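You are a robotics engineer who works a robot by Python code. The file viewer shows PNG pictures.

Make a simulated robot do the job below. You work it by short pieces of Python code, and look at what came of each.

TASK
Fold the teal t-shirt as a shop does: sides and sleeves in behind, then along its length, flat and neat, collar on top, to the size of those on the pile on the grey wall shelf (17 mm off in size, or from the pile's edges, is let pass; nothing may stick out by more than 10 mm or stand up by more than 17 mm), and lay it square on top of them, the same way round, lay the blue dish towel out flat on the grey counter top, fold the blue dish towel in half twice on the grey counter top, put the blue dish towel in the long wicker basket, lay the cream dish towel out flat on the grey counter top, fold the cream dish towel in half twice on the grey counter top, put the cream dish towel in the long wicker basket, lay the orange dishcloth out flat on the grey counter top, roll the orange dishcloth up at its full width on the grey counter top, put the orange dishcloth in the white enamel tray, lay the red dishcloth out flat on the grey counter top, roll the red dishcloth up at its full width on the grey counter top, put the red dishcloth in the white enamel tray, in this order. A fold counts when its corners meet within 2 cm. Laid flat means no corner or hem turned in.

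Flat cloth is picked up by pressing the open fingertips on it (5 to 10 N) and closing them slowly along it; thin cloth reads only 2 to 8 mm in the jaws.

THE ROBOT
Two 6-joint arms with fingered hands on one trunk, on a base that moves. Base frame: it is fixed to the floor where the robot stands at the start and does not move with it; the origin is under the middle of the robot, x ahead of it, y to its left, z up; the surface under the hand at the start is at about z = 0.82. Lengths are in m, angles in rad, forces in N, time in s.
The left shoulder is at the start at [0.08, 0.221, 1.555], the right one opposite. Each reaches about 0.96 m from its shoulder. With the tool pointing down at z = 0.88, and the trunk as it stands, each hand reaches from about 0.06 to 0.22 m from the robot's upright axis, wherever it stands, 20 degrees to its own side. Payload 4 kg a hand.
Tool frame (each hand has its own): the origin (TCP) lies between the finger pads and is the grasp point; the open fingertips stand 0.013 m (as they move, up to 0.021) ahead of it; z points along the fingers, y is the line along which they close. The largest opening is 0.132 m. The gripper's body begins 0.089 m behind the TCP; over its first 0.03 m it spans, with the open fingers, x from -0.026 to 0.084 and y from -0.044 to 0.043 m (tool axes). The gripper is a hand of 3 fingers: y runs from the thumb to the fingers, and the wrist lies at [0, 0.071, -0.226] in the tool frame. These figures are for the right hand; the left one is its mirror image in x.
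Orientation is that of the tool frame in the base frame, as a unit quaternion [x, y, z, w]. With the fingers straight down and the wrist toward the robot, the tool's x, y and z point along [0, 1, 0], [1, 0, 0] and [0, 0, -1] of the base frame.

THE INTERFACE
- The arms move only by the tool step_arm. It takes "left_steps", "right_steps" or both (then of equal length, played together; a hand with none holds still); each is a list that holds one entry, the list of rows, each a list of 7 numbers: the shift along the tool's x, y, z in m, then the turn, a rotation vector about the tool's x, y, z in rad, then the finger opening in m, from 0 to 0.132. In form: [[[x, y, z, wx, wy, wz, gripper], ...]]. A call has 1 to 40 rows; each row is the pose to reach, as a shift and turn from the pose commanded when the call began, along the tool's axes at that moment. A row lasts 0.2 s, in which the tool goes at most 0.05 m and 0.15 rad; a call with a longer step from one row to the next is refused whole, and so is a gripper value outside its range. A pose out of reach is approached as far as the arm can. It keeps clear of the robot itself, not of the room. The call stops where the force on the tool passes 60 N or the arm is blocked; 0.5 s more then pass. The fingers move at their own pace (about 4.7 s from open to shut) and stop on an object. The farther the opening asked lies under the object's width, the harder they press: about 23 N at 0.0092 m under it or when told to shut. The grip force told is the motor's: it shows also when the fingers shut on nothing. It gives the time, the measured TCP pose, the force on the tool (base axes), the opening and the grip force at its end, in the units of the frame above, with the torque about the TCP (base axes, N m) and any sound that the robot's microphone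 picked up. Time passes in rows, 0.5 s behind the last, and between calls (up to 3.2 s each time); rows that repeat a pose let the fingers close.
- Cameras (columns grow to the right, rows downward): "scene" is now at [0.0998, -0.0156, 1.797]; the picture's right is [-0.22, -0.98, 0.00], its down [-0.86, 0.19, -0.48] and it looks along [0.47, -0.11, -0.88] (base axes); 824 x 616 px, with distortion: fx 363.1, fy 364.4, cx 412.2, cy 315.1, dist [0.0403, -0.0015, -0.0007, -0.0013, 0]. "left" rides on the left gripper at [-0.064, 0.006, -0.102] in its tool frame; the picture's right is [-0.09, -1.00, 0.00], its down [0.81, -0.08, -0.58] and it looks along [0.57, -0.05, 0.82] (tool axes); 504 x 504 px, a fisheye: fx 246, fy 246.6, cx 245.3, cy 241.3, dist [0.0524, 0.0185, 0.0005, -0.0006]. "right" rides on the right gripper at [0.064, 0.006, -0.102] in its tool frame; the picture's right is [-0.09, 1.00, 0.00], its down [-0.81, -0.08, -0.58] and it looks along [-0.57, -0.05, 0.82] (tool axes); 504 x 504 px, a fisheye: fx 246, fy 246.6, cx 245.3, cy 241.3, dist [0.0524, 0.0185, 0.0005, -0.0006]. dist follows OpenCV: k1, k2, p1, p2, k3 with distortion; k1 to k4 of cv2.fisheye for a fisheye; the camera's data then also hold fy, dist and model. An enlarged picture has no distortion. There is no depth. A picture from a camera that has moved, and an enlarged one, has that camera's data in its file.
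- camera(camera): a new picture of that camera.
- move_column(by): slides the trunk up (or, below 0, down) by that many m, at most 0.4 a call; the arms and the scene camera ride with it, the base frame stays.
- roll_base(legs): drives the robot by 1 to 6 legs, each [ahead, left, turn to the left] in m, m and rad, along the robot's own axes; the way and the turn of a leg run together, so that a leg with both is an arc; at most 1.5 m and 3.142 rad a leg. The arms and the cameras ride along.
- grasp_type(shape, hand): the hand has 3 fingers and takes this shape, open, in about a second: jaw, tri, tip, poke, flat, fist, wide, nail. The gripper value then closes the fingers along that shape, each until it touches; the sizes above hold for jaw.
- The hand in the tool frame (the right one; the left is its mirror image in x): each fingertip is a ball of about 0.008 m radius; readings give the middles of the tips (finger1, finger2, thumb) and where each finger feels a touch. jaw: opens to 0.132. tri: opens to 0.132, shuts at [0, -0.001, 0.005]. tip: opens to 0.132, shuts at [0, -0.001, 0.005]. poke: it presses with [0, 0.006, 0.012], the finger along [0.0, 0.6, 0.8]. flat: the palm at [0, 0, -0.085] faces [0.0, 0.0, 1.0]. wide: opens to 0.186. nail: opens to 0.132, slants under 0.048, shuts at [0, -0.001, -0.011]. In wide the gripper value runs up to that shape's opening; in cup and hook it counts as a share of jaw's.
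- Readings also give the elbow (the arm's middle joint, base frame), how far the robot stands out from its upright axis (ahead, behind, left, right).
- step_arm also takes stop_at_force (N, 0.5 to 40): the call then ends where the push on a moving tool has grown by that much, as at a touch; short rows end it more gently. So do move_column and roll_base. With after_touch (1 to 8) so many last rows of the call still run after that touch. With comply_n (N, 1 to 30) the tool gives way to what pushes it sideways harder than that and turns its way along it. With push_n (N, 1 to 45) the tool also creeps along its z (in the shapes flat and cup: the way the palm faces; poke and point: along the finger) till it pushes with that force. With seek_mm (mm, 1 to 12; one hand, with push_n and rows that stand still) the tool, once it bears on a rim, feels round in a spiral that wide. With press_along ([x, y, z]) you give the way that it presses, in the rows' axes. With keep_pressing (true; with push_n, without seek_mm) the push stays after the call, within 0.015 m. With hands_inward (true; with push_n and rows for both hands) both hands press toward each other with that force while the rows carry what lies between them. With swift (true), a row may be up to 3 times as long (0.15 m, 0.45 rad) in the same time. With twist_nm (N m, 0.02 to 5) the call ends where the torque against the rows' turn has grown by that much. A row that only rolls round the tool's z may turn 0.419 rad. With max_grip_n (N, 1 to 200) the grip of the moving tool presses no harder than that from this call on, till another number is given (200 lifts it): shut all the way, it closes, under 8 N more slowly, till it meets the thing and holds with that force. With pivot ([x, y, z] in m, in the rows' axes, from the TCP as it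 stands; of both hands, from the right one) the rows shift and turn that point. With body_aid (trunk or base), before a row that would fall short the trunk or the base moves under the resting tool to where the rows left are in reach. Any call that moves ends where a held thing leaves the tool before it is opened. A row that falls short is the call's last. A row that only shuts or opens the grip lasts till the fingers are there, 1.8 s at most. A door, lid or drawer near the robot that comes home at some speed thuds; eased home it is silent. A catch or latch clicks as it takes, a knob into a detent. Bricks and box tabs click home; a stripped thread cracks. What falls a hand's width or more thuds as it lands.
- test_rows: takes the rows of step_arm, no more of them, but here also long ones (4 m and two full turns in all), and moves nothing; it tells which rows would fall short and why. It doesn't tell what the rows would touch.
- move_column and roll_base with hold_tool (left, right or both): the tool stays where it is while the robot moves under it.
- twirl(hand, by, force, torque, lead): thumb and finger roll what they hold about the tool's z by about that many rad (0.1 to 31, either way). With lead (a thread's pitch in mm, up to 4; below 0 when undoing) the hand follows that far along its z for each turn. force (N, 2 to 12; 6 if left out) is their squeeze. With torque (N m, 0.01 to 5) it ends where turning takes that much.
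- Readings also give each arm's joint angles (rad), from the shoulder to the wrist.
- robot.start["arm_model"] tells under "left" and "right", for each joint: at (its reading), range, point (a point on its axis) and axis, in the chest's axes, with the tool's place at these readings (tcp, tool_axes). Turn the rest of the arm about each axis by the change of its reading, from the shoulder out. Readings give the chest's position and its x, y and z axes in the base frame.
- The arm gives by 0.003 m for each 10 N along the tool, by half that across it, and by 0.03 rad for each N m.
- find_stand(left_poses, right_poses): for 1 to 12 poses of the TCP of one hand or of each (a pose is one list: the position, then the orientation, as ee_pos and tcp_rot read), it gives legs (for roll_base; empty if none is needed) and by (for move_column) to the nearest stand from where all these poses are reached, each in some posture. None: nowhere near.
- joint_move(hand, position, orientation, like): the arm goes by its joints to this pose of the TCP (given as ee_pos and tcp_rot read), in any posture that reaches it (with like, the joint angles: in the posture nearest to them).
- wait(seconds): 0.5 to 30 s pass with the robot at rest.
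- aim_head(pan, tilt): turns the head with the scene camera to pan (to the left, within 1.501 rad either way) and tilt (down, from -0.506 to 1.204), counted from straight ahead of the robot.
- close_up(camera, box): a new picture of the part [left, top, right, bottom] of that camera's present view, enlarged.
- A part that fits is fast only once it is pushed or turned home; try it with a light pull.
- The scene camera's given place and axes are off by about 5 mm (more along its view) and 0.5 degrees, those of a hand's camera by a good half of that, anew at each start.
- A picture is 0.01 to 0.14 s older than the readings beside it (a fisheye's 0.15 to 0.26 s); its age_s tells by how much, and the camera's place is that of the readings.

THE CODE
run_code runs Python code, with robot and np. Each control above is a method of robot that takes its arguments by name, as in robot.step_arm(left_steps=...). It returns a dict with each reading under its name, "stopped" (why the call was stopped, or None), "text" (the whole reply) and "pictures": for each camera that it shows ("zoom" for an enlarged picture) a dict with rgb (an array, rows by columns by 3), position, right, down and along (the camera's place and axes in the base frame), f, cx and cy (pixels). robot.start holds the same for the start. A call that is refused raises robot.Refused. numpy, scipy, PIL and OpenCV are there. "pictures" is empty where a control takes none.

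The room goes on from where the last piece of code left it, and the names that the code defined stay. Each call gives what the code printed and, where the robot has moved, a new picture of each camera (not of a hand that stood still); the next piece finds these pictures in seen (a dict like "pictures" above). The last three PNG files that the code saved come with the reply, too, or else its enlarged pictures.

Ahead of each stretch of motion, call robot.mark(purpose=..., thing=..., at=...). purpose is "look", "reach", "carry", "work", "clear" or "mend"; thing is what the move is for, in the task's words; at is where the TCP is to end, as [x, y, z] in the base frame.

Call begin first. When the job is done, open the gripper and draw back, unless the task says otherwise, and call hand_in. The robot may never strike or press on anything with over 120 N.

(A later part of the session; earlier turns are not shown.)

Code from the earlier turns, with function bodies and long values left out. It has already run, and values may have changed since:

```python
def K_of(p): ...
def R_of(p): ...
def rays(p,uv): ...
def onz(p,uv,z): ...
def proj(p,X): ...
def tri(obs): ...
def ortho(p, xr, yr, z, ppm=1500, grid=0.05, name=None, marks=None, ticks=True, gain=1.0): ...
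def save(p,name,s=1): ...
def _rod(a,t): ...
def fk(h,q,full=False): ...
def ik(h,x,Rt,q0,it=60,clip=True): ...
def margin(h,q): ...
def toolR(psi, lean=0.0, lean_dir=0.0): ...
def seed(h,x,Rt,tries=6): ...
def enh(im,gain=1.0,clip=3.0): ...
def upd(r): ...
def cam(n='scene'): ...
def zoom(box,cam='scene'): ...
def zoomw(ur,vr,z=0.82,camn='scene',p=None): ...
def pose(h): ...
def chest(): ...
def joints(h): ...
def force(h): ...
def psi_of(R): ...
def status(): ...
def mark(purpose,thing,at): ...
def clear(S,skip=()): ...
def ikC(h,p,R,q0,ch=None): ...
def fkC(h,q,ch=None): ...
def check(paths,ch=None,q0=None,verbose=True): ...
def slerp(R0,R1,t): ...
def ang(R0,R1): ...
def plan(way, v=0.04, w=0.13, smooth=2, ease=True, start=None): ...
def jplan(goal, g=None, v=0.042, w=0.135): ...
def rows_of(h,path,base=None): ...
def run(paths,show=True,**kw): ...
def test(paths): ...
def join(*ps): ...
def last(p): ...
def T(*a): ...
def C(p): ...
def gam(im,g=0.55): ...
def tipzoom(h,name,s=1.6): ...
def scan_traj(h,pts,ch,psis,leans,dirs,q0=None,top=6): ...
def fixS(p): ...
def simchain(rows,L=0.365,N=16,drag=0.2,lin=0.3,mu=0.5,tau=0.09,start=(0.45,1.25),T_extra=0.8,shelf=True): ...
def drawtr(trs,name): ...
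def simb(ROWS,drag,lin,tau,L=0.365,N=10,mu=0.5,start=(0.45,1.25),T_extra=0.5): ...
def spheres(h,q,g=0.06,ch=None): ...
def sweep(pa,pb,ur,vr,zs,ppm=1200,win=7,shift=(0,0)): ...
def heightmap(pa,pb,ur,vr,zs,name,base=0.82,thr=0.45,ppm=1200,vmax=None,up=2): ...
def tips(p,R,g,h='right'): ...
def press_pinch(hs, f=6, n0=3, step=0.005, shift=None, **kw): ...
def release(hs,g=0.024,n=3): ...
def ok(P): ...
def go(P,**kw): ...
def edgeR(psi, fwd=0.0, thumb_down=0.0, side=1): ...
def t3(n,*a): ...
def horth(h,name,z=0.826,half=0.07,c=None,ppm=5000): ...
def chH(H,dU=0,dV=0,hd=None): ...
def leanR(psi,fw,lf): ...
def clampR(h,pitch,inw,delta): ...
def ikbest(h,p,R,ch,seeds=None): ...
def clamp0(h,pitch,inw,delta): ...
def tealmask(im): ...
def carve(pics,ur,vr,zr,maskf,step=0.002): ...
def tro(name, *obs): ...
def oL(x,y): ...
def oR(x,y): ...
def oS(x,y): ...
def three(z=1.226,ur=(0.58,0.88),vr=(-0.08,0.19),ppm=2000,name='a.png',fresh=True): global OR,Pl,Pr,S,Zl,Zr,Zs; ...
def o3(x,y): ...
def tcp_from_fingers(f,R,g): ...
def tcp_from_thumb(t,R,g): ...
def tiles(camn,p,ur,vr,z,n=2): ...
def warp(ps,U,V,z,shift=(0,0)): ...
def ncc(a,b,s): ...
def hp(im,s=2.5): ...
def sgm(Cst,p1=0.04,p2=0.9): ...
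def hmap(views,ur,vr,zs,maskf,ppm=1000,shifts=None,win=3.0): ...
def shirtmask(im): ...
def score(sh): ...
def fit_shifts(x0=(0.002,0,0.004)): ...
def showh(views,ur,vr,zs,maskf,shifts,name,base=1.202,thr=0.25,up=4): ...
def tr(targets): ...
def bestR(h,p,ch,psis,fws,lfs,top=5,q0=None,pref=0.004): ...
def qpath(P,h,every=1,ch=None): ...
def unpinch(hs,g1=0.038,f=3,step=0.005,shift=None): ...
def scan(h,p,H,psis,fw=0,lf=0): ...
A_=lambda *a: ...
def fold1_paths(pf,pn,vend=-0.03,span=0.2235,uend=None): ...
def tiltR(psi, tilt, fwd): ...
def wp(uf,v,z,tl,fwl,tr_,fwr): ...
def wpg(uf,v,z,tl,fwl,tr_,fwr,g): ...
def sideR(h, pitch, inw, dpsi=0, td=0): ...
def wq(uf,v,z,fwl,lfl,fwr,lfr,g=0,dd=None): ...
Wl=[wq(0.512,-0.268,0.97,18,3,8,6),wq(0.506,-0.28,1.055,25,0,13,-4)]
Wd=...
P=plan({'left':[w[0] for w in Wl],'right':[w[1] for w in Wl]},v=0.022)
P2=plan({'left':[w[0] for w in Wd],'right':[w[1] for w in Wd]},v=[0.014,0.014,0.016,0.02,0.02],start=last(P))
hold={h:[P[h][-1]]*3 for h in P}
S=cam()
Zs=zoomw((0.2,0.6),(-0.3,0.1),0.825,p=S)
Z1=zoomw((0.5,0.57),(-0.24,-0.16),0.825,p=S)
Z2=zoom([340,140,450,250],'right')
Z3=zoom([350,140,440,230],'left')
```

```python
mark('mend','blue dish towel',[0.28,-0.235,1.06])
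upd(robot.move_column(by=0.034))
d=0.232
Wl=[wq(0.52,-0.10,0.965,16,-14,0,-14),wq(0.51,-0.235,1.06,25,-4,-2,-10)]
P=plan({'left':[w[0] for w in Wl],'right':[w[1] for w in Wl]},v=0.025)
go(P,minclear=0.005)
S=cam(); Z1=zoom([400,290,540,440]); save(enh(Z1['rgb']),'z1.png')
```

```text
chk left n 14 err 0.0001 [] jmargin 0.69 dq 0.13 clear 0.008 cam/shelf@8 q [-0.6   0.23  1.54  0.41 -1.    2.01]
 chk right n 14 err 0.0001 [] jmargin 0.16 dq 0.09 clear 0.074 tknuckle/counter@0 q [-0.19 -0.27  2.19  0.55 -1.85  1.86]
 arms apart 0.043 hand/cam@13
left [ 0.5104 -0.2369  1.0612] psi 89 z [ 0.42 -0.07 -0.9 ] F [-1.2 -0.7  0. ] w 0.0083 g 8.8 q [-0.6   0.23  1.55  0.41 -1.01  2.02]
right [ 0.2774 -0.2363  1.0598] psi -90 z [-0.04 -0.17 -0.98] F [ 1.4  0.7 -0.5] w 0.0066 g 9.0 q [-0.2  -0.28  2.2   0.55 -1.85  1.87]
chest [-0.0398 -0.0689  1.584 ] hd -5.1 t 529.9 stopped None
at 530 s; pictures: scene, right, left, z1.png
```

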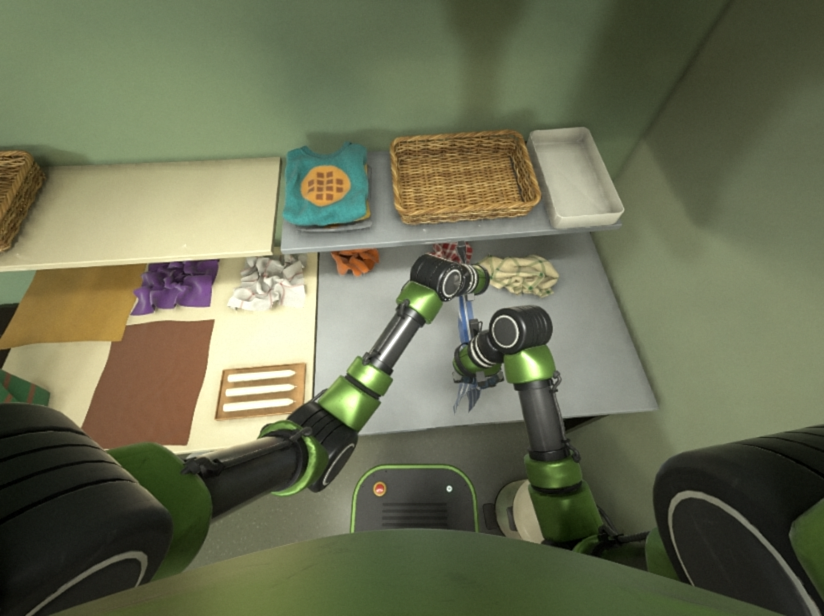

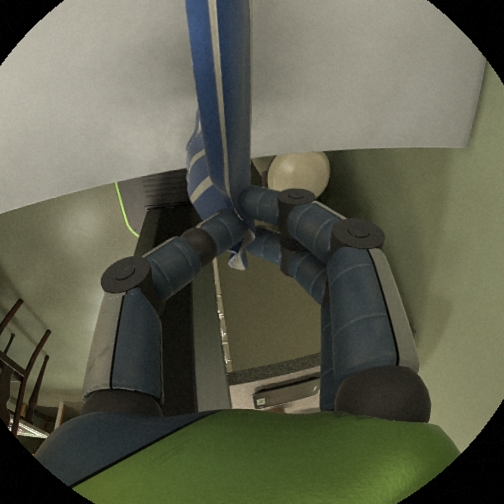

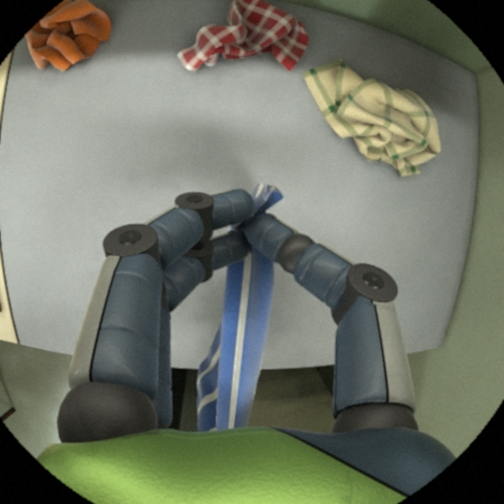

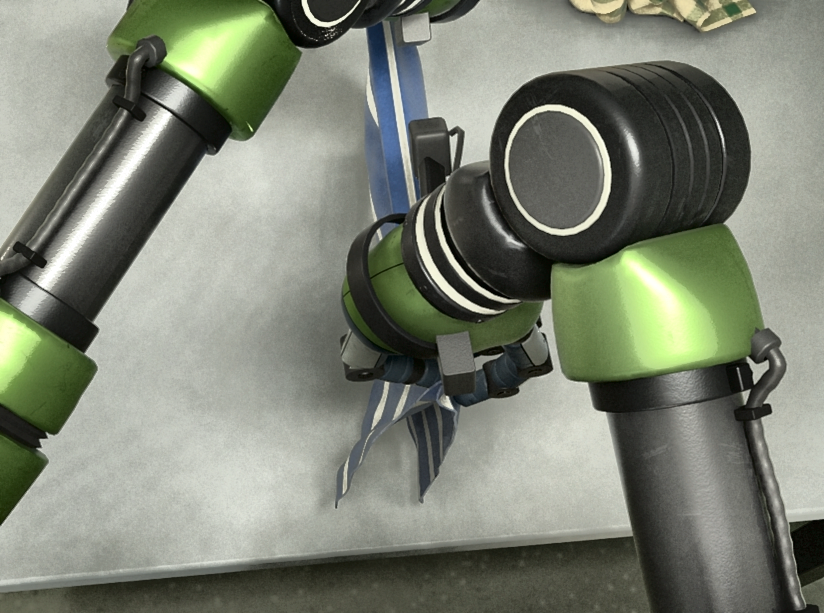

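```python
Wd=[wq(0.508,-0.315,1.05,25,0,6,-6),wq(0.511,-0.27,1.005,23,-2,6,-6),wq(0.514,-0.225,0.982,20,-5,4,-8),wq(0.519,-0.125,0.972,19,-12,2,-12)]
P=plan({'left':[w[0] for w in Wd],'right':[w[1] for w in Wd]},v=[0.03,0.035,0.025,0.02],smooth=1)
mark('mend','blue dish towel',Wd[-1][1][0])
go(P,minclear=0.005)
S=cam(); Zs=zoomw((0.2,0.6),(-0.35,0.0),0.825,p=S); ortho(Zs,(0.2,0.62),(-0.38,0.0),0.823,2000,name='a.png')
```

```text
chk left n 13 err 0.0000 [] jmargin 0.86 dq 0.10 clear 0.019 cam/shelf@4 q [-0.29  0.12  1.42  0.86 -1.03  1.55]
 chk right n 13 err 0.0000 [] jmargin 0.14 dq 0.15 clear 0.157 tknuckle/counter@12 q [-0.6  -0.22  1.89  0.41 -1.41  2.06]
 arms apart 0.045 hand/cam@0
left [ 0.5189 -0.1238  0.9716] psi 88 z [ 0.33 -0.2  -0.92] F [-0.4 -1.1  0. ] w 0.0083 g 8.4 q [-0.29  0.11  1.44  0.85 -1.02  1.56]
right [ 0.2871 -0.1239  0.9725] psi -90 z [ 0.04 -0.21 -0.98] F [ 0.   0.1 -0.3] w 0.0066 g 9.0 q [-0.61 -0.22  1.9   0.41 -1.4   2.07]
chest [-0.0397 -0.0679  1.584 ] hd -5.1 t 534.7 stopped None
at 535 s; pictures: scene, right, left, a.png
```

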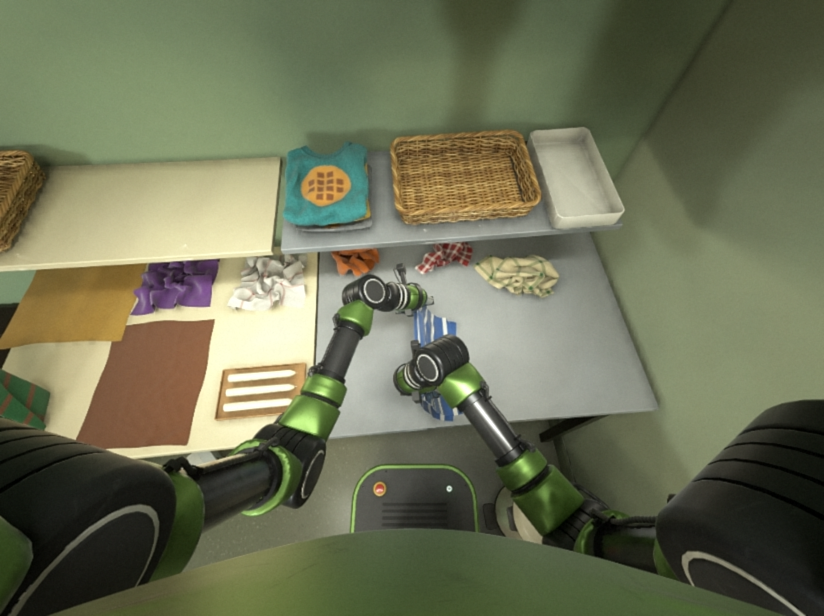

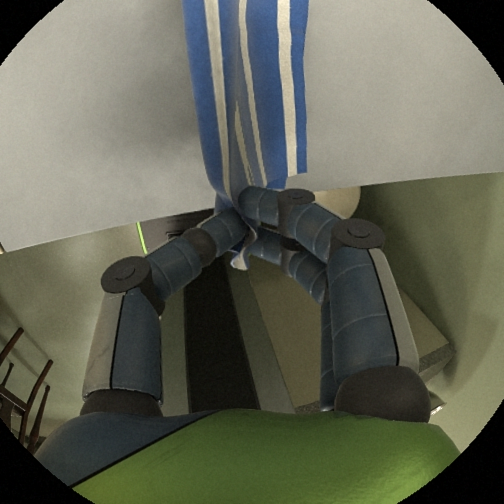

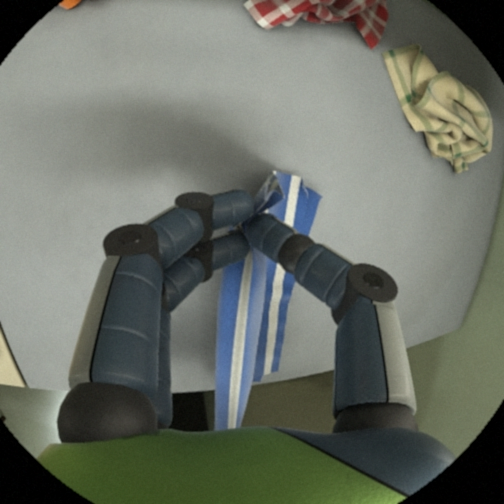

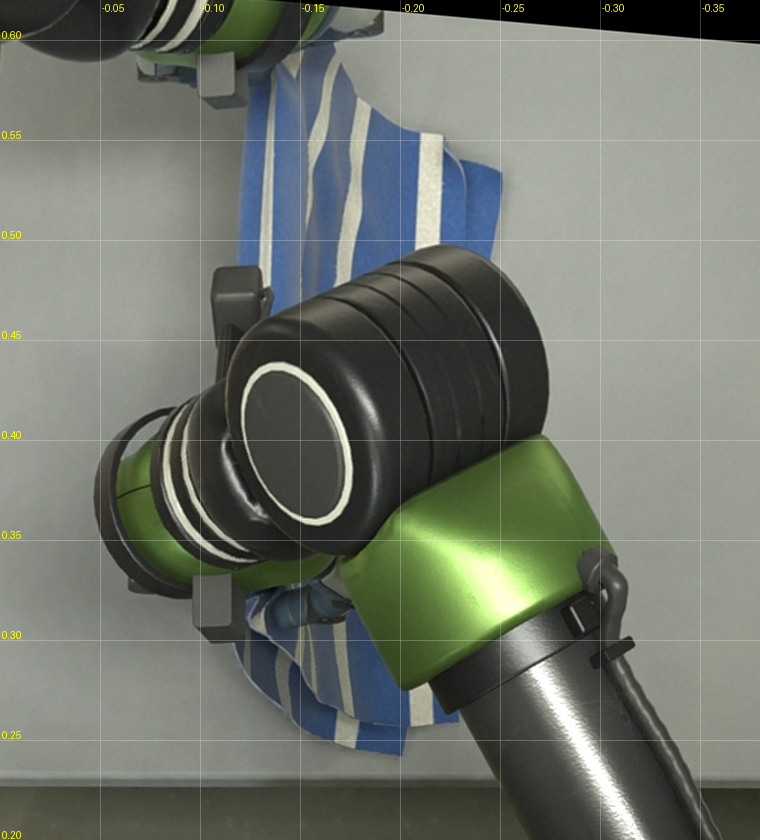

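```python
Wd=[wq(0.522,-0.085,0.915,12,-16,2,-13),wq(0.524,-0.035,0.856,8,-20,2,-16)]
Pa=plan({'left':[w[0] for w in Wd],'right':[w[1] for w in Wd]},v=0.022)
Pb={h:[(Pa[h][-1][0],Pa[h][-1][1],g) for g in (0.016,0.024,0.03)] for h in Pa}
W4=[wq(0.52,-0.025,0.872,8,-16,2,-12,0.032),wq(0.515,-0.04,0.892,10,-10,2,-8,0.034)]
Pc=plan({'left':[w[0] for w in W4],'right':[w[1] for w in W4]},v=0.012,start=last(Pb))
mark('mend','blue dish towel',W4[-1][1][0])
go(join(Pa,Pb,Pc),minclear=0.004)
S=cam(); Zs=zoomw((0.2,0.6),(-0.3,0.05),0.825,p=S); ortho(Zs,(0.2,0.62),(-0.33,0.05),0.823,2000,name='a.png')
Z1=zoomw((0.5,0.57),(-0.27,-0.19),0.825,p=S); save(enh(Z1['rgb']),'z1.png')
```

```text
chk left n 18 err 0.0000 [] jmargin 0.67 dq 0.12 clear 0.028 fknuckle/counter@11 q [-0.09  0.19  1.12  0.93 -1.15  1.35]
 chk right n 18 err 0.0001 [] jmargin 0.62 dq 0.09 clear 0.035 tknuckle/counter@11 q [-0.79 -0.1   1.54  0.46 -1.08  2.11]
 arms apart 0.065 palm/cam@0
left [ 0.5151 -0.0396  0.8913] psi 89 z [ 0.17 -0.18 -0.97] F [-0.3 -0.7 -0.4] w 0.0338 g 0.0 q [-0.09  0.18  1.14  0.93 -1.15  1.35]
right [ 0.2838 -0.0406  0.8917] psi -90 z [ 0.04 -0.14 -0.99] F [ 0.6  0.7 -0.6] w 0.0323 g 0.1 q [-0.79 -0.1   1.54  0.44 -1.08  2.12]
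chest [-0.0394 -0.0673  1.584 ] hd -5.1 t 539.8 stopped None
at 540 s; pictures: scene, right, left, a.png, z1.png
```

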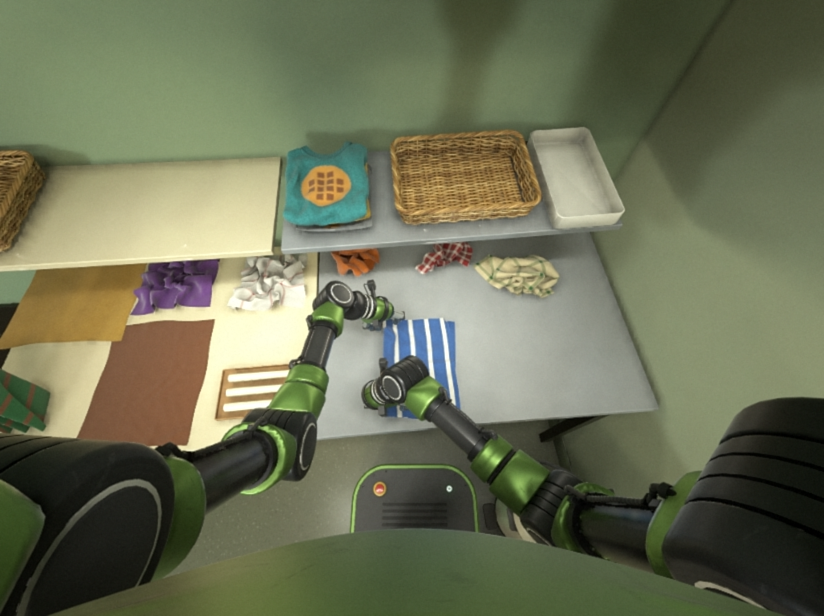

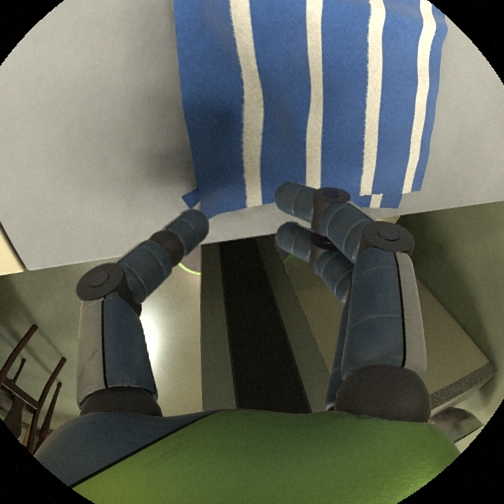

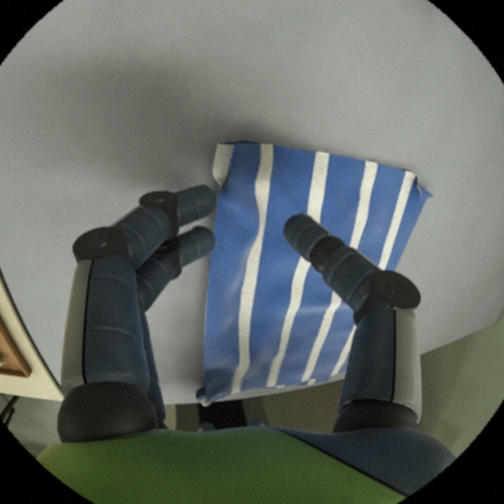

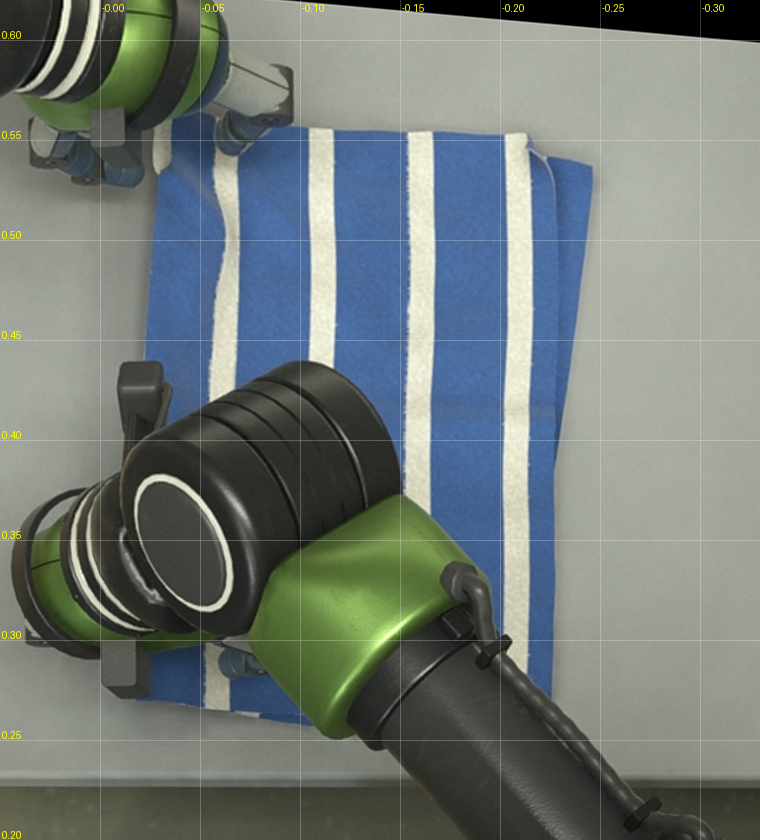

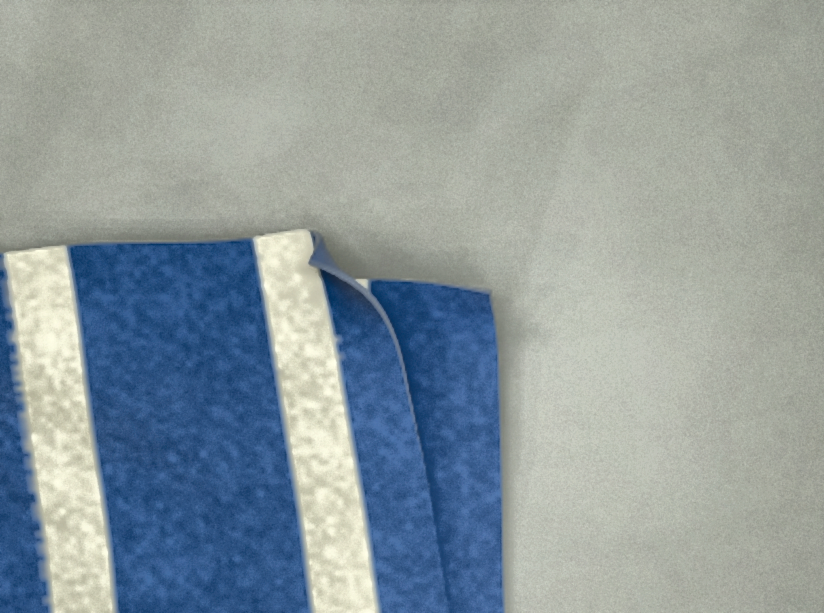

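```python
for H in (1.50,1.47,1.44):
    ch=chH(H); out=[]
    for psi in (95,105,115,125,135):
        q,e=ikC('left',A_(0.54,-0.215,0.835),edgeR(psi,0,0),joints('left'),ch)
        out.append('%d:%s'%(psi,('%.2f q4 %.2f cl %.3f'%(margin('left',q),q[3],clear(spheres('left',q,0.02,ch))[0])) if e<1e-3 else 'x'))
    print(H,out); out=[]
    for psi in (-45,-60,-120,-135):
        q,e=ikC('right',A_(0.283,-0.203,0.835),edgeR(psi,0,0),joints('right'),ch)
        out.append('%d:%s'%(psi,('%.2f'%margin('right',q)) if e<1e-3 else 'x'))
    print(H,out)
for H in (1.50,1.584):
  for v,z in ((0.0,1.15),(0.07,1.04)):
    print(H,v,z)
    bestR('right',A_(0.28,v,z),chH(H),[-45,-60,-75],[0,10,20],[0,15,30],top=3)
    bestR('left',A_(0.53,v,z),chH(H),[95,115],[25,35,45],[-15,0,15],top=3)
```

```text
1.5 ['95:0.51 q4 0.54 cl 0.029', '105:0.61 q4 0.65 cl 0.031', '115:0.68 q4 0.72 cl 0.031', '125:0.45 q4 0.76 cl 0.031', '135:0.14 q4 0.79 cl 0.031']
1.5 ['-45:0.10', '-60:0.23', '-120:0.73', '-135:0.66']
1.47 ['95:0.73 q4 0.77 cl 0.029', '105:0.81 q4 0.84 cl 0.031', '115:0.64 q4 0.89 cl 0.031', '125:0.38 q4 0.93 cl 0.031', '135:0.10 q4 0.95 cl 0.031']
1.47 ['-45:0.02', '-60:0.16', '-120:0.63', '-135:0.61']
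1.44 ['95:0.89 q4 0.92 cl 0.029', '105:0.79 q4 0.98 cl 0.031', '115:0.58 q4 1.03 cl 0.031', '125:0.34 q4 1.06 cl 0.031', '135:0.08 q4 1.07 cl 0.031']
1.44 ['-45:x', '-60:0.09', '-120:0.54', '-135:0.52']
1.5 0.0 1.15
   right [0.28 0.   1.15] 0.14 -75 0 15 [-0.63  0.07  2.31  0.91 -1.81  2.33] 0.217 cam/shelf
   right [0.28 0.   1.15] 0.14 -75 0 30 [-0.5  -0.05  2.31  1.15 -1.63  2.15] 0.214 cam/shelf
   right [0.28 0.   1.15] 0.10 -60 0 30 [-0.49 -0.    2.27  1.23 -1.78  1.96] 0.222 cam/shelf
   left [0.53 0.   1.15] 0.30 95 25 -15 [ 0.03  0.15  2.12  0.91 -1.59  1.92] 0.030 fknuckle/shelf
   left [0.53 0.   1.15] 0.28 115 25 15 [-0.29  0.18  2.17  0.14 -1.56  2.26] 0.015 tknuckle/shelf
   left [0.53 0.   1.15] 0.27 115 25 -15 [ 0.01  0.08  2.18  0.79 -1.37  2.2 ] 0.028 tknuckle/shelf
1.5 0.07 1.04
   right [0.28 0.07 1.04] 0.41 -75 10 0 [-0.97  0.08  2.01  0.43 -1.56  2.25] 0.216 tknuckle/candles
   right [0.28 0.07 1.04] 0.39 -75 0 15 [-0.79  0.02  2.    0.8  -1.47  2.14] 0.203 cam/shelf
   right [0.28 0.07 1.04] 0.38 -60 10 15 [-0.85 -0.01  2.04  0.74 -1.53  1.87] 0.223 fknuckle/counter
   left [0.53 0.07 1.04] 0.35 115 25 0 [ 0.06 -0.04  2.03  0.63 -1.27  1.94] 0.011 cam/shelf
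   left [0.53 0.07 1.04] 0.33 115 25 15 [-0.11 -0.02  2.04  0.28 -1.28  2.04] 0.012 cam/shelf
   left [0.53 0.07 1.04] 0.31 95 35 0 [ 0.07 -0.08  2.05  0.71 -1.34  1.51] 0.025 cam/shelf
1.584 0.0 1.15
   right [0.28 0.   1.15] 0.31 -75 0 15 [-0.63 -0.06  2.17  0.88 -1.64  2.11] 0.217 cam/shelf
   right [0.28 0.   1.15] 0.30 -75 0 30 [-0.5  -0.16  2.14  1.15 -1.52  1.9 ] 0.214 cam/shelf
   right [0.28 0.   1.15] 0.27 -75 10 0 [-0.84 -0.02  2.21  0.5  -1.7   2.19] 0.238 cam/shelf
   left [0.53 0.   1.15] 0.35 95 25 0 [-0.11  0.07  2.02  0.59 -1.48  1.83] 0.034 fknuckle/shelf
   left [0.53 0.   1.15] 0.35 115 25 0 [-0.14  0.01  2.06  0.48 -1.24  2.13] 0.020 tknuckle/shelf
   left [0.53 0.   1.15] 0.33 95 25 -15 [ 0.03  0.04  1.98  0.92 -1.44  1.72] 0.030 fknuckle/shelf
1.584 0.07 1.04
   right [0.28 0.07 1.04] 0.45 -75 0 0 [-0.9   0.08  1.75  0.59 -1.45  2.16] 0.203 cam/shelf
   right [0.28 0.07 1.04] 0.41 -60 0 0 [-0.88  0.12  1.7   0.67 -1.6   1.94] 0.208 cam/shelf
   right [0.28 0.07 1.04] 0.41 -60 10 0 [-0.95  0.06  1.79  0.53 -1.5   1.91] 0.217 tknuckle/candles
   left [0.53 0.07 1.04] 0.35 115 25 0 [ 0.06 -0.08  1.83  0.69 -1.08  1.77] 0.011 cam/shelf
   left [0.53 0.07 1.04] 0.33 115 25 15 [-0.11 -0.07  1.84  0.31 -1.04  1.96] 0.012 cam/shelf
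   left [0.53 0.07 1.04] 0.31 95 35 0 [ 0.07 -0.11  1.83  0.76 -1.16  1.34] 0.025 cam/shelf
at 540 s; pictures: none, as the robot has not moved
```

```python
RL=edgeR(112,0,-1); RR=edgeR(-90,0,1.0)
mark('mend','blue dish towel',[0.284,-0.198,0.86])
P=plan({'left':[(A_(0.515,-0.10,0.935),leanR(100,14,-5),0.03),(A_(0.52,-0.19,0.95),leanR(110,16,0),0.028)],
        'right':[(A_(0.284,-0.12,0.935),edgeR(-90,2,0),0.03),(A_(0.284,-0.198,0.95),RR,0.029)]},v=0.035)
go(P,show=False)
upd(robot.move_column(by=-0.085))
P=plan({'left':[(A_(0.535,-0.212,0.858),RL,0.028)],'right':[(A_(0.284,-0.198,0.856),RR,0.029)]},v=0.015)
go(P)
horth('left','l.png',0.824,0.05); horth('right','r.png',0.824,0.05)
Z2=zoom([190,130,330,270],'left'); save(enh(Z2['rgb']),'z2.png')
```

```text
chk left n 8 err 0.0000 [] jmargin 0.75 dq 0.17 clear 0.046 wrist/shelf@0 q [-0.53  0.24  1.23  0.38 -0.72  2.25]
 chk right n 8 err 0.0000 [] jmargin 0.50 dq 0.11 clear 0.083 tknuckle/counter@0 q [-0.2  -0.3   1.87  0.68 -1.5   1.66]
 arms apart 0.063 hand/cam@7
 chk left n 5 err 0.0000 [] jmargin 0.73 dq 0.11 clear 0.028 wrist/shelf@4 q [-0.48  0.48  0.9   0.54 -0.84  2.27]
 chk right n 5 err 0.0000 [] jmargin 0.51 dq 0.01 clear 0.051 tknuckle/counter@4 q [-0.2  -0.29  1.84  0.68 -1.48  1.64]
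 arms apart 0.068 hand/cam@0
left [ 0.5348 -0.2126  0.8573] psi 112 z [ 0.   -0.02 -1.  ] F [-0.4 -0.8  0. ] w 0.0285 g 0.0 q [-0.48  0.46  0.93  0.54 -0.85  2.28]
right [ 0.2842 -0.198   0.8558] psi -90 z [ 0.   -0.02 -1.  ] F [0.5 0.5 0. ] w 0.0291 g 0.0 q [-0.21 -0.3   1.85  0.68 -1.48  1.64]
chest [-0.0395 -0.0687  1.4987] hd -5.1 t 545.1 stopped None
at 545 s; pictures: scene, right, left, l.png, r.png, z2.png
```

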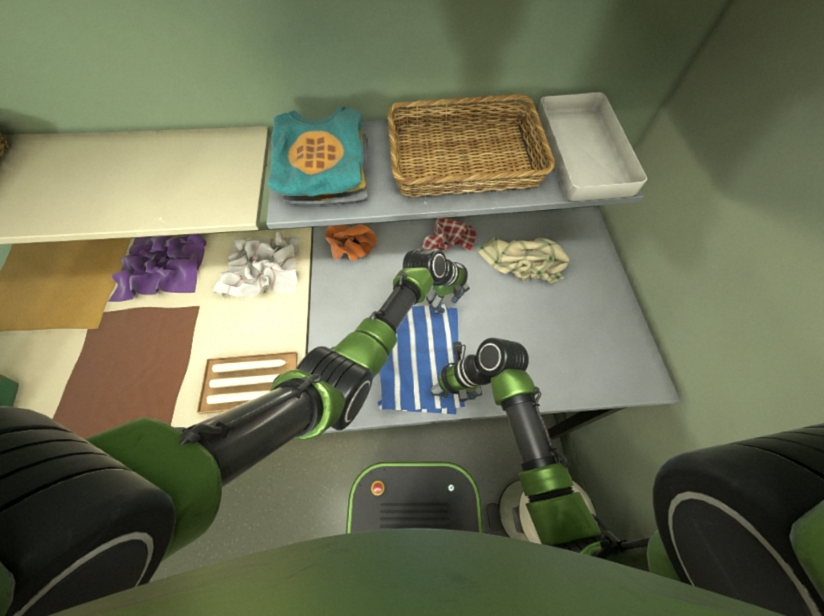

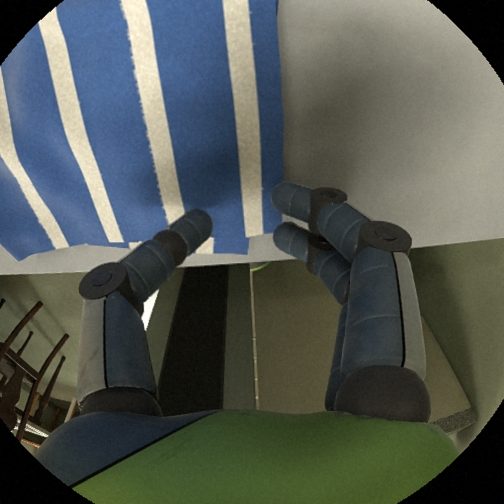

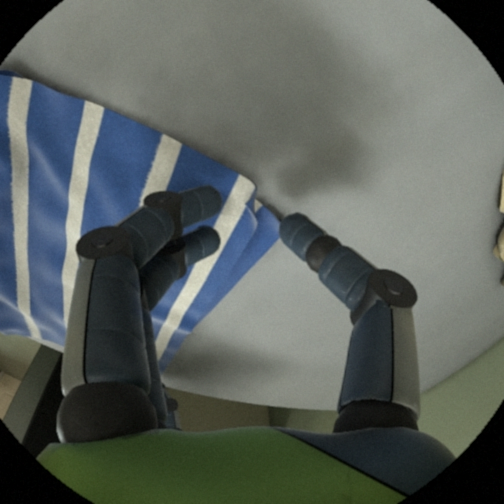

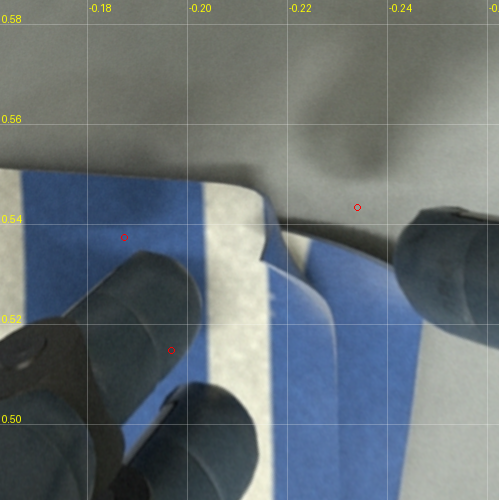

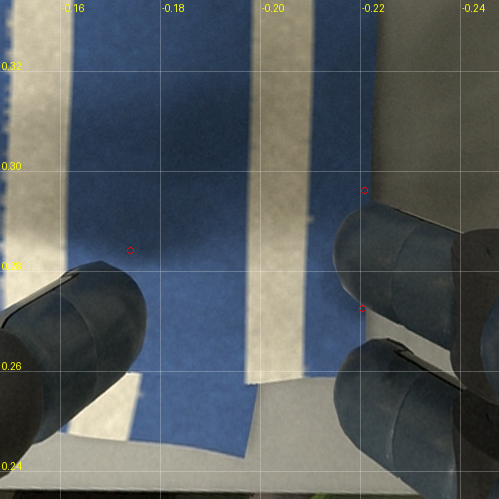

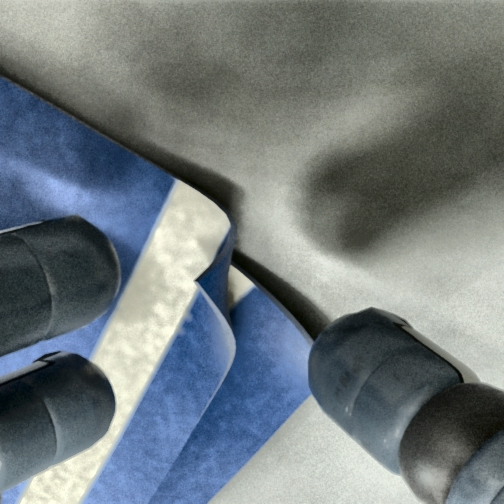

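```python
g=0.029
RL=edgeR(117,0,-1.5); RR=edgeR(-90,0,0.5)
cl=tcp_from_thumb(A_(0.540,-0.227,0.835),RL,g); cl[2]=0.840
cr=A_(0.283,-0.1945,0.840)
print(cl,tips(cl,RL,g),tips(cr,RR,g))
P=plan({'left':[(cl+A_(0,0,0.008),RL,g),(cl,RL,g)],'right':[(cr+A_(0,0,0.008),RR,g),(cr,RR,g)]},v=0.007)
go(P,show=False)
press_pinch(['left','right'],f=5,step=0.004,shift={'left':-0.7,'right':-1})
Z1=zoom([160,120,340,300],'right'); save(enh(Z1['rgb']),'z1.png')
Z2=zoom([160,130,340,310],'left'); save(enh(Z2['rgb']),'z2.png')
```

```text
[ 0.5293 -0.206   0.84  ] [array([ 0.5084, -0.1915,  0.8344]), array([ 0.5298, -0.1806,  0.8344]), array([ 0.54  , -0.227 ,  0.8366])] [array([ 0.295 , -0.217 ,  0.8352]), array([ 0.271 , -0.217 ,  0.8352]), array([ 0.283 , -0.171 ,  0.8358])]
 chk left n 5 err 0.0001 [] jmargin 0.65 dq 0.04 clear 0.031 wrist/shelf@0 q [-0.48  0.45  0.89  0.51 -0.76  2.35]
 chk right n 5 err 0.0001 [] jmargin 0.53 dq 0.02 clear 0.035 tknuckle/counter@4 q [-0.21 -0.29  1.79  0.69 -1.44  1.62]
 arms apart 0.105 hand/cam@4
left [ 0.5338 -0.2152  0.8336] psi 117 z [ 0.01 -0.02 -1.  ] F [-2.8  0.1  5.2] w 0.0062 g 8.5 q [-0.49  0.49  0.81  0.52 -0.72  2.34]
right [ 0.2841 -0.1803  0.8336] psi -90 z [ 0.   -0.01 -1.  ] F [ 2.5 -1.2  7.3] w 0.0128 g 9.0 q [-0.26 -0.28  1.77  0.69 -1.39  1.65]
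chest [-0.0408 -0.0687  1.4988] hd -5.1 t 549.8 stopped None
left tips [[-0.0128, 0.0068, 0.0012], [0.0119, 0.0067, 0.0031], [-0.0009, -0.0047, 0.0017]]
right tips [[0.012, 0.0106, 0.0037], [-0.0116, 0.0112, 0.0033], [0.0009, -0.0099, 0.0018]]
at 550 s; pictures: scene, right, left, z1.png, z2.png
```

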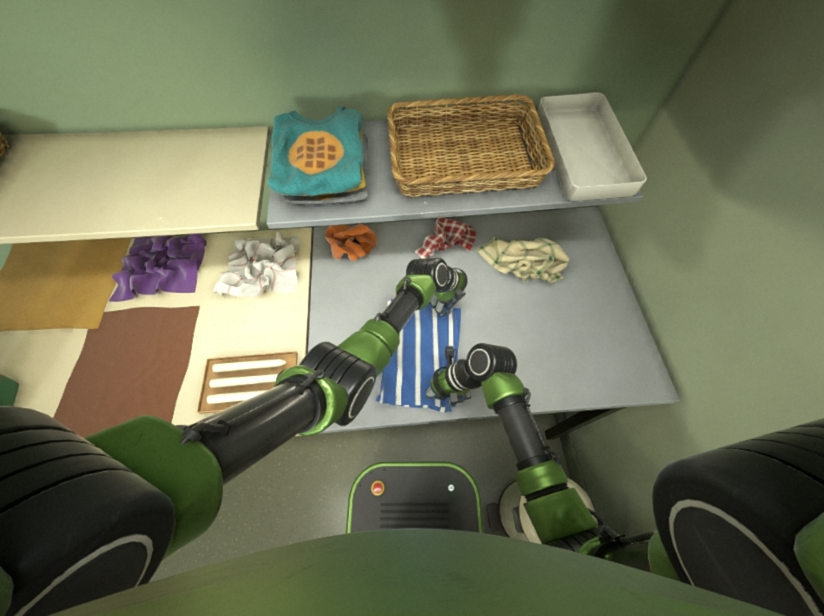

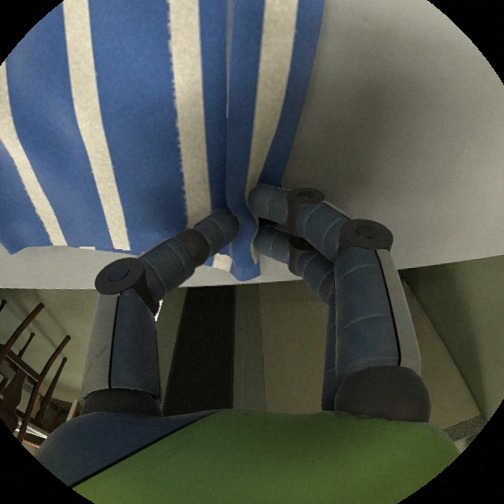

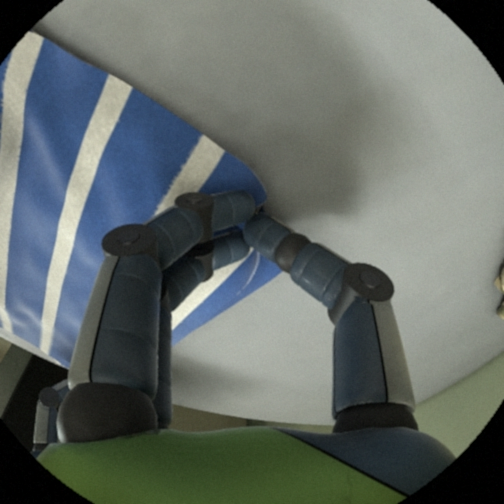

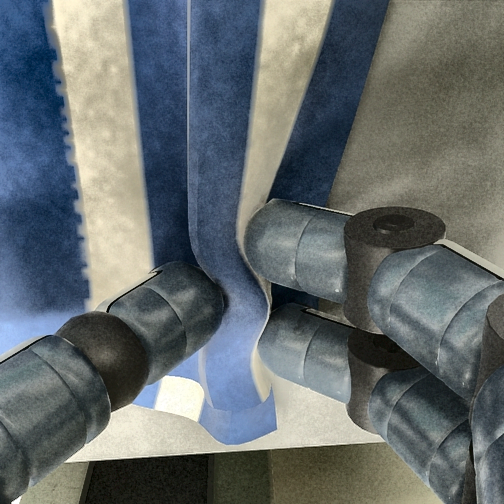

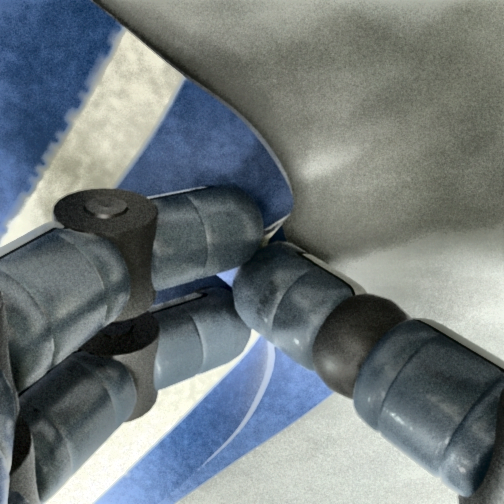

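```python
pl,Rl=pose('left'); pr,Rr_=pose('right')
P=plan({'left':[(pl+A_(-0.002,0.012,0.04),leanR(115,7,0),0)],'right':[(pr+A_(0,0.005,0.04),Rr_,0)]},v=0.008)
go(P)
Z1=zoom([130,100,380,350],'right'); save(enh(Z1['rgb']),'z1.png')
Z2=zoom([130,100,380,350],'left'); save(enh(Z2['rgb']),'z2.png')
S=cam(); Zs=zoomw((0.2,0.6),(-0.3,0.05),0.825,p=S); ortho(Zs,(0.2,0.62),(-0.33,0.05),0.823,2000,name='a.png')
```

```text
chk left n 8 err 0.0001 [] jmargin 0.61 dq 0.06 clear 0.030 fknuckle/counter@0 q [-0.51  0.37  1.11  0.4  -0.81  2.39]
 chk right n 8 err 0.0001 [] jmargin 0.54 dq 0.02 clear 0.031 tknuckle/counter@0 q [-0.28 -0.29  1.89  0.68 -1.47  1.73]
 arms apart 0.087 hand/cam@7
STOPPED: stopped in row 7 (left hand): the held thing left the tool; the commanded pose is now the measured one
left [ 0.5319 -0.2043  0.8661] psi 115 z [ 0.1  -0.   -0.99] F [-0.3 -1.1  0.1] w 0.0 g 3.5 q [-0.51  0.37  1.09  0.4  -0.8   2.39]
right [ 0.2827 -0.176   0.865 ] psi -90 z [ 0.   -0.01 -1.  ] F [1.4 0.4 0.5] w 0.0078 g 9.0 q [-0.28 -0.3   1.87  0.68 -1.45  1.72]
chest [-0.04   -0.0685  1.4987] hd -5.1 t 551.6 stopped stopped in row 7 (left hand): the held thing left the tool; the commanded pose is now the measured one
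at 552 s; pictures: scene, right, left, z1.png, z2.png, a.png
```

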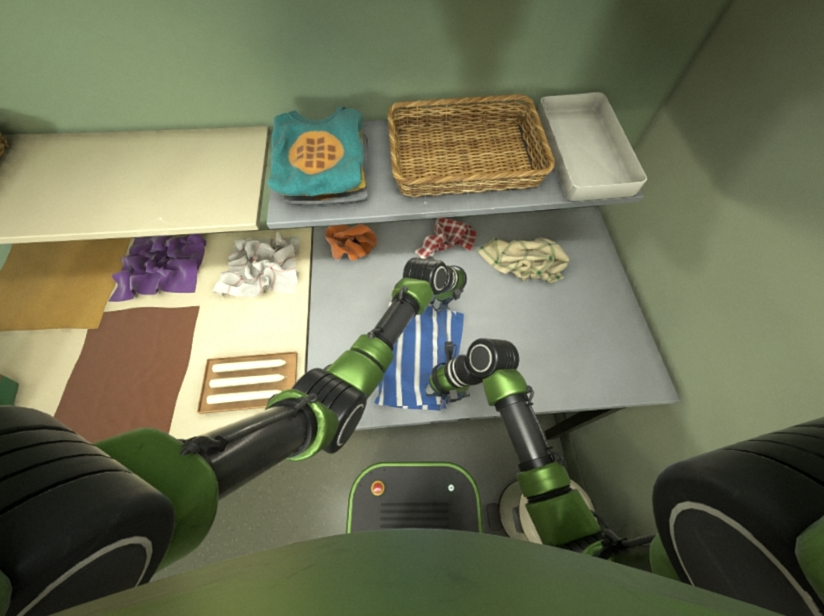

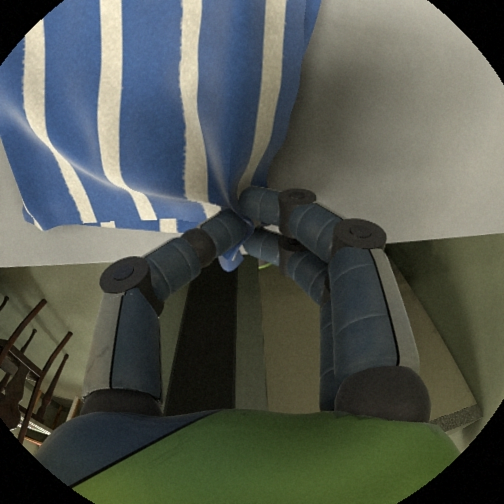

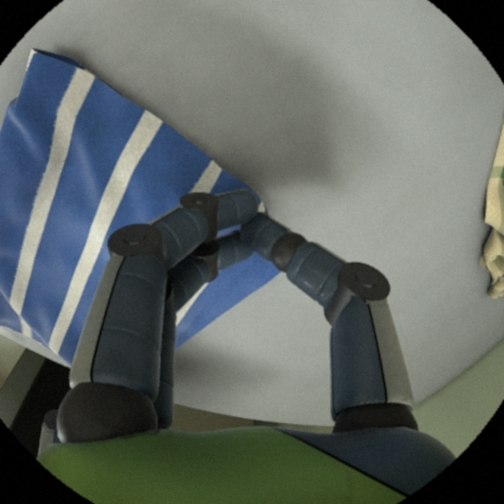

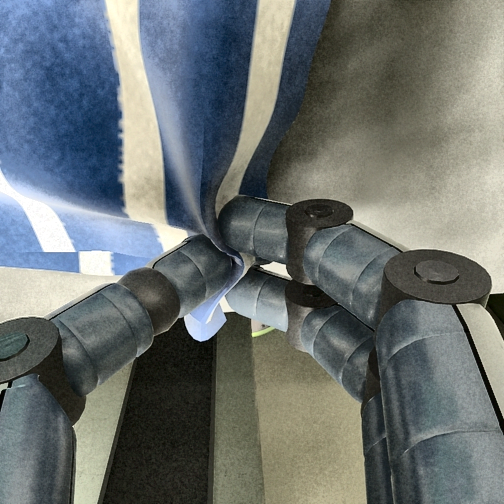

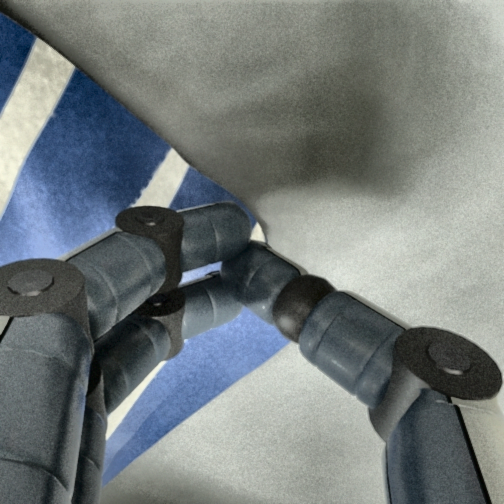

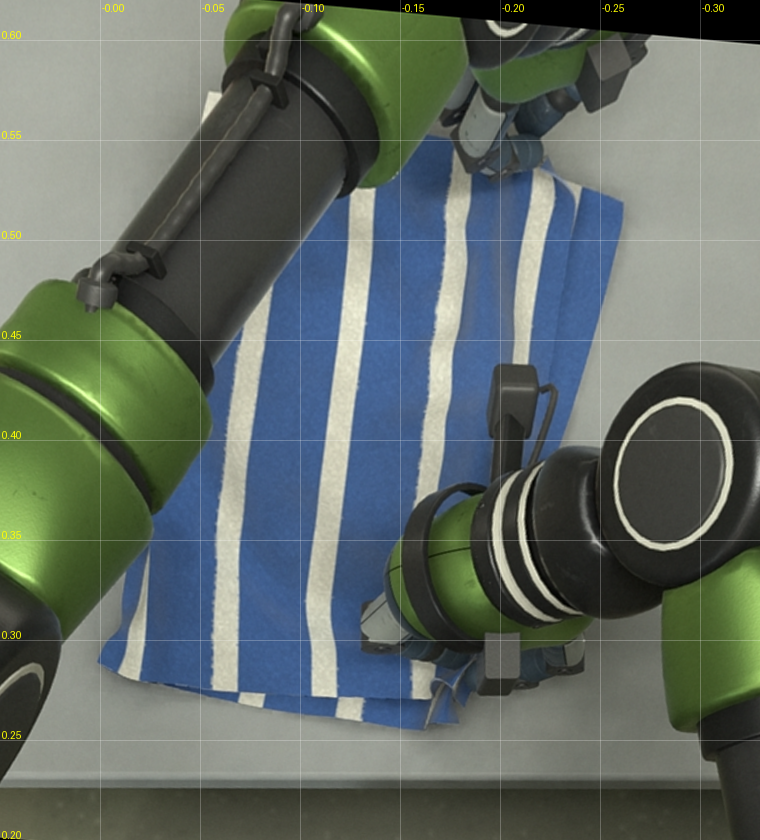

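```python
g=0.036
RL=edgeR(86,0,0.8)
cl=tcp_from_thumb(A_(0.515,-0.226,0.835),RL,g); cl[2]=0.840
print(cl,tips(cl,RL,g))
pl,Rl=pose('left')
Pa=plan({'left':[(cl+A_(0,0,0.018),RL,g)]},v=0.008,w=0.1)
Pb={'left':[Pa['left'][-1]]*1}
go(join(Pa,Pb))
horth('left','l.png',0.824,0.05)
```

```text
[ 0.5169 -0.1991  0.84  ] [array([ 0.5067, -0.1723,  0.8354]), array([ 0.5307, -0.174 ,  0.8354]), array([ 0.515 , -0.226 ,  0.8356])]
 chk left n 9 err 0.0001 [] jmargin 0.65 dq 0.11 clear 0.016 wrist/shelf@7 q [-0.45  0.5   0.87  0.68 -1.13  1.81]
 arms apart 0.093 hand/cam@0
left [ 0.5166 -0.1992  0.8583] psi 86 z [-0.    0.01 -1.  ] F [ 0.  -1.4  0.1] w 0.0358 g 0.1 q [-0.45  0.48  0.9   0.67 -1.14  1.83]
right [ 0.283  -0.1761  0.8649] psi -90 z [ 0.   -0.01 -1.  ] F [1.4 0.6 0.2] w 0.0078 g 8.6 q [-0.28 -0.3   1.87  0.68 -1.45  1.72]
chest [-0.0394 -0.0688  1.4987] hd -5.1 t 553.8 stopped None
at 554 s; pictures: scene, left, l.png
```

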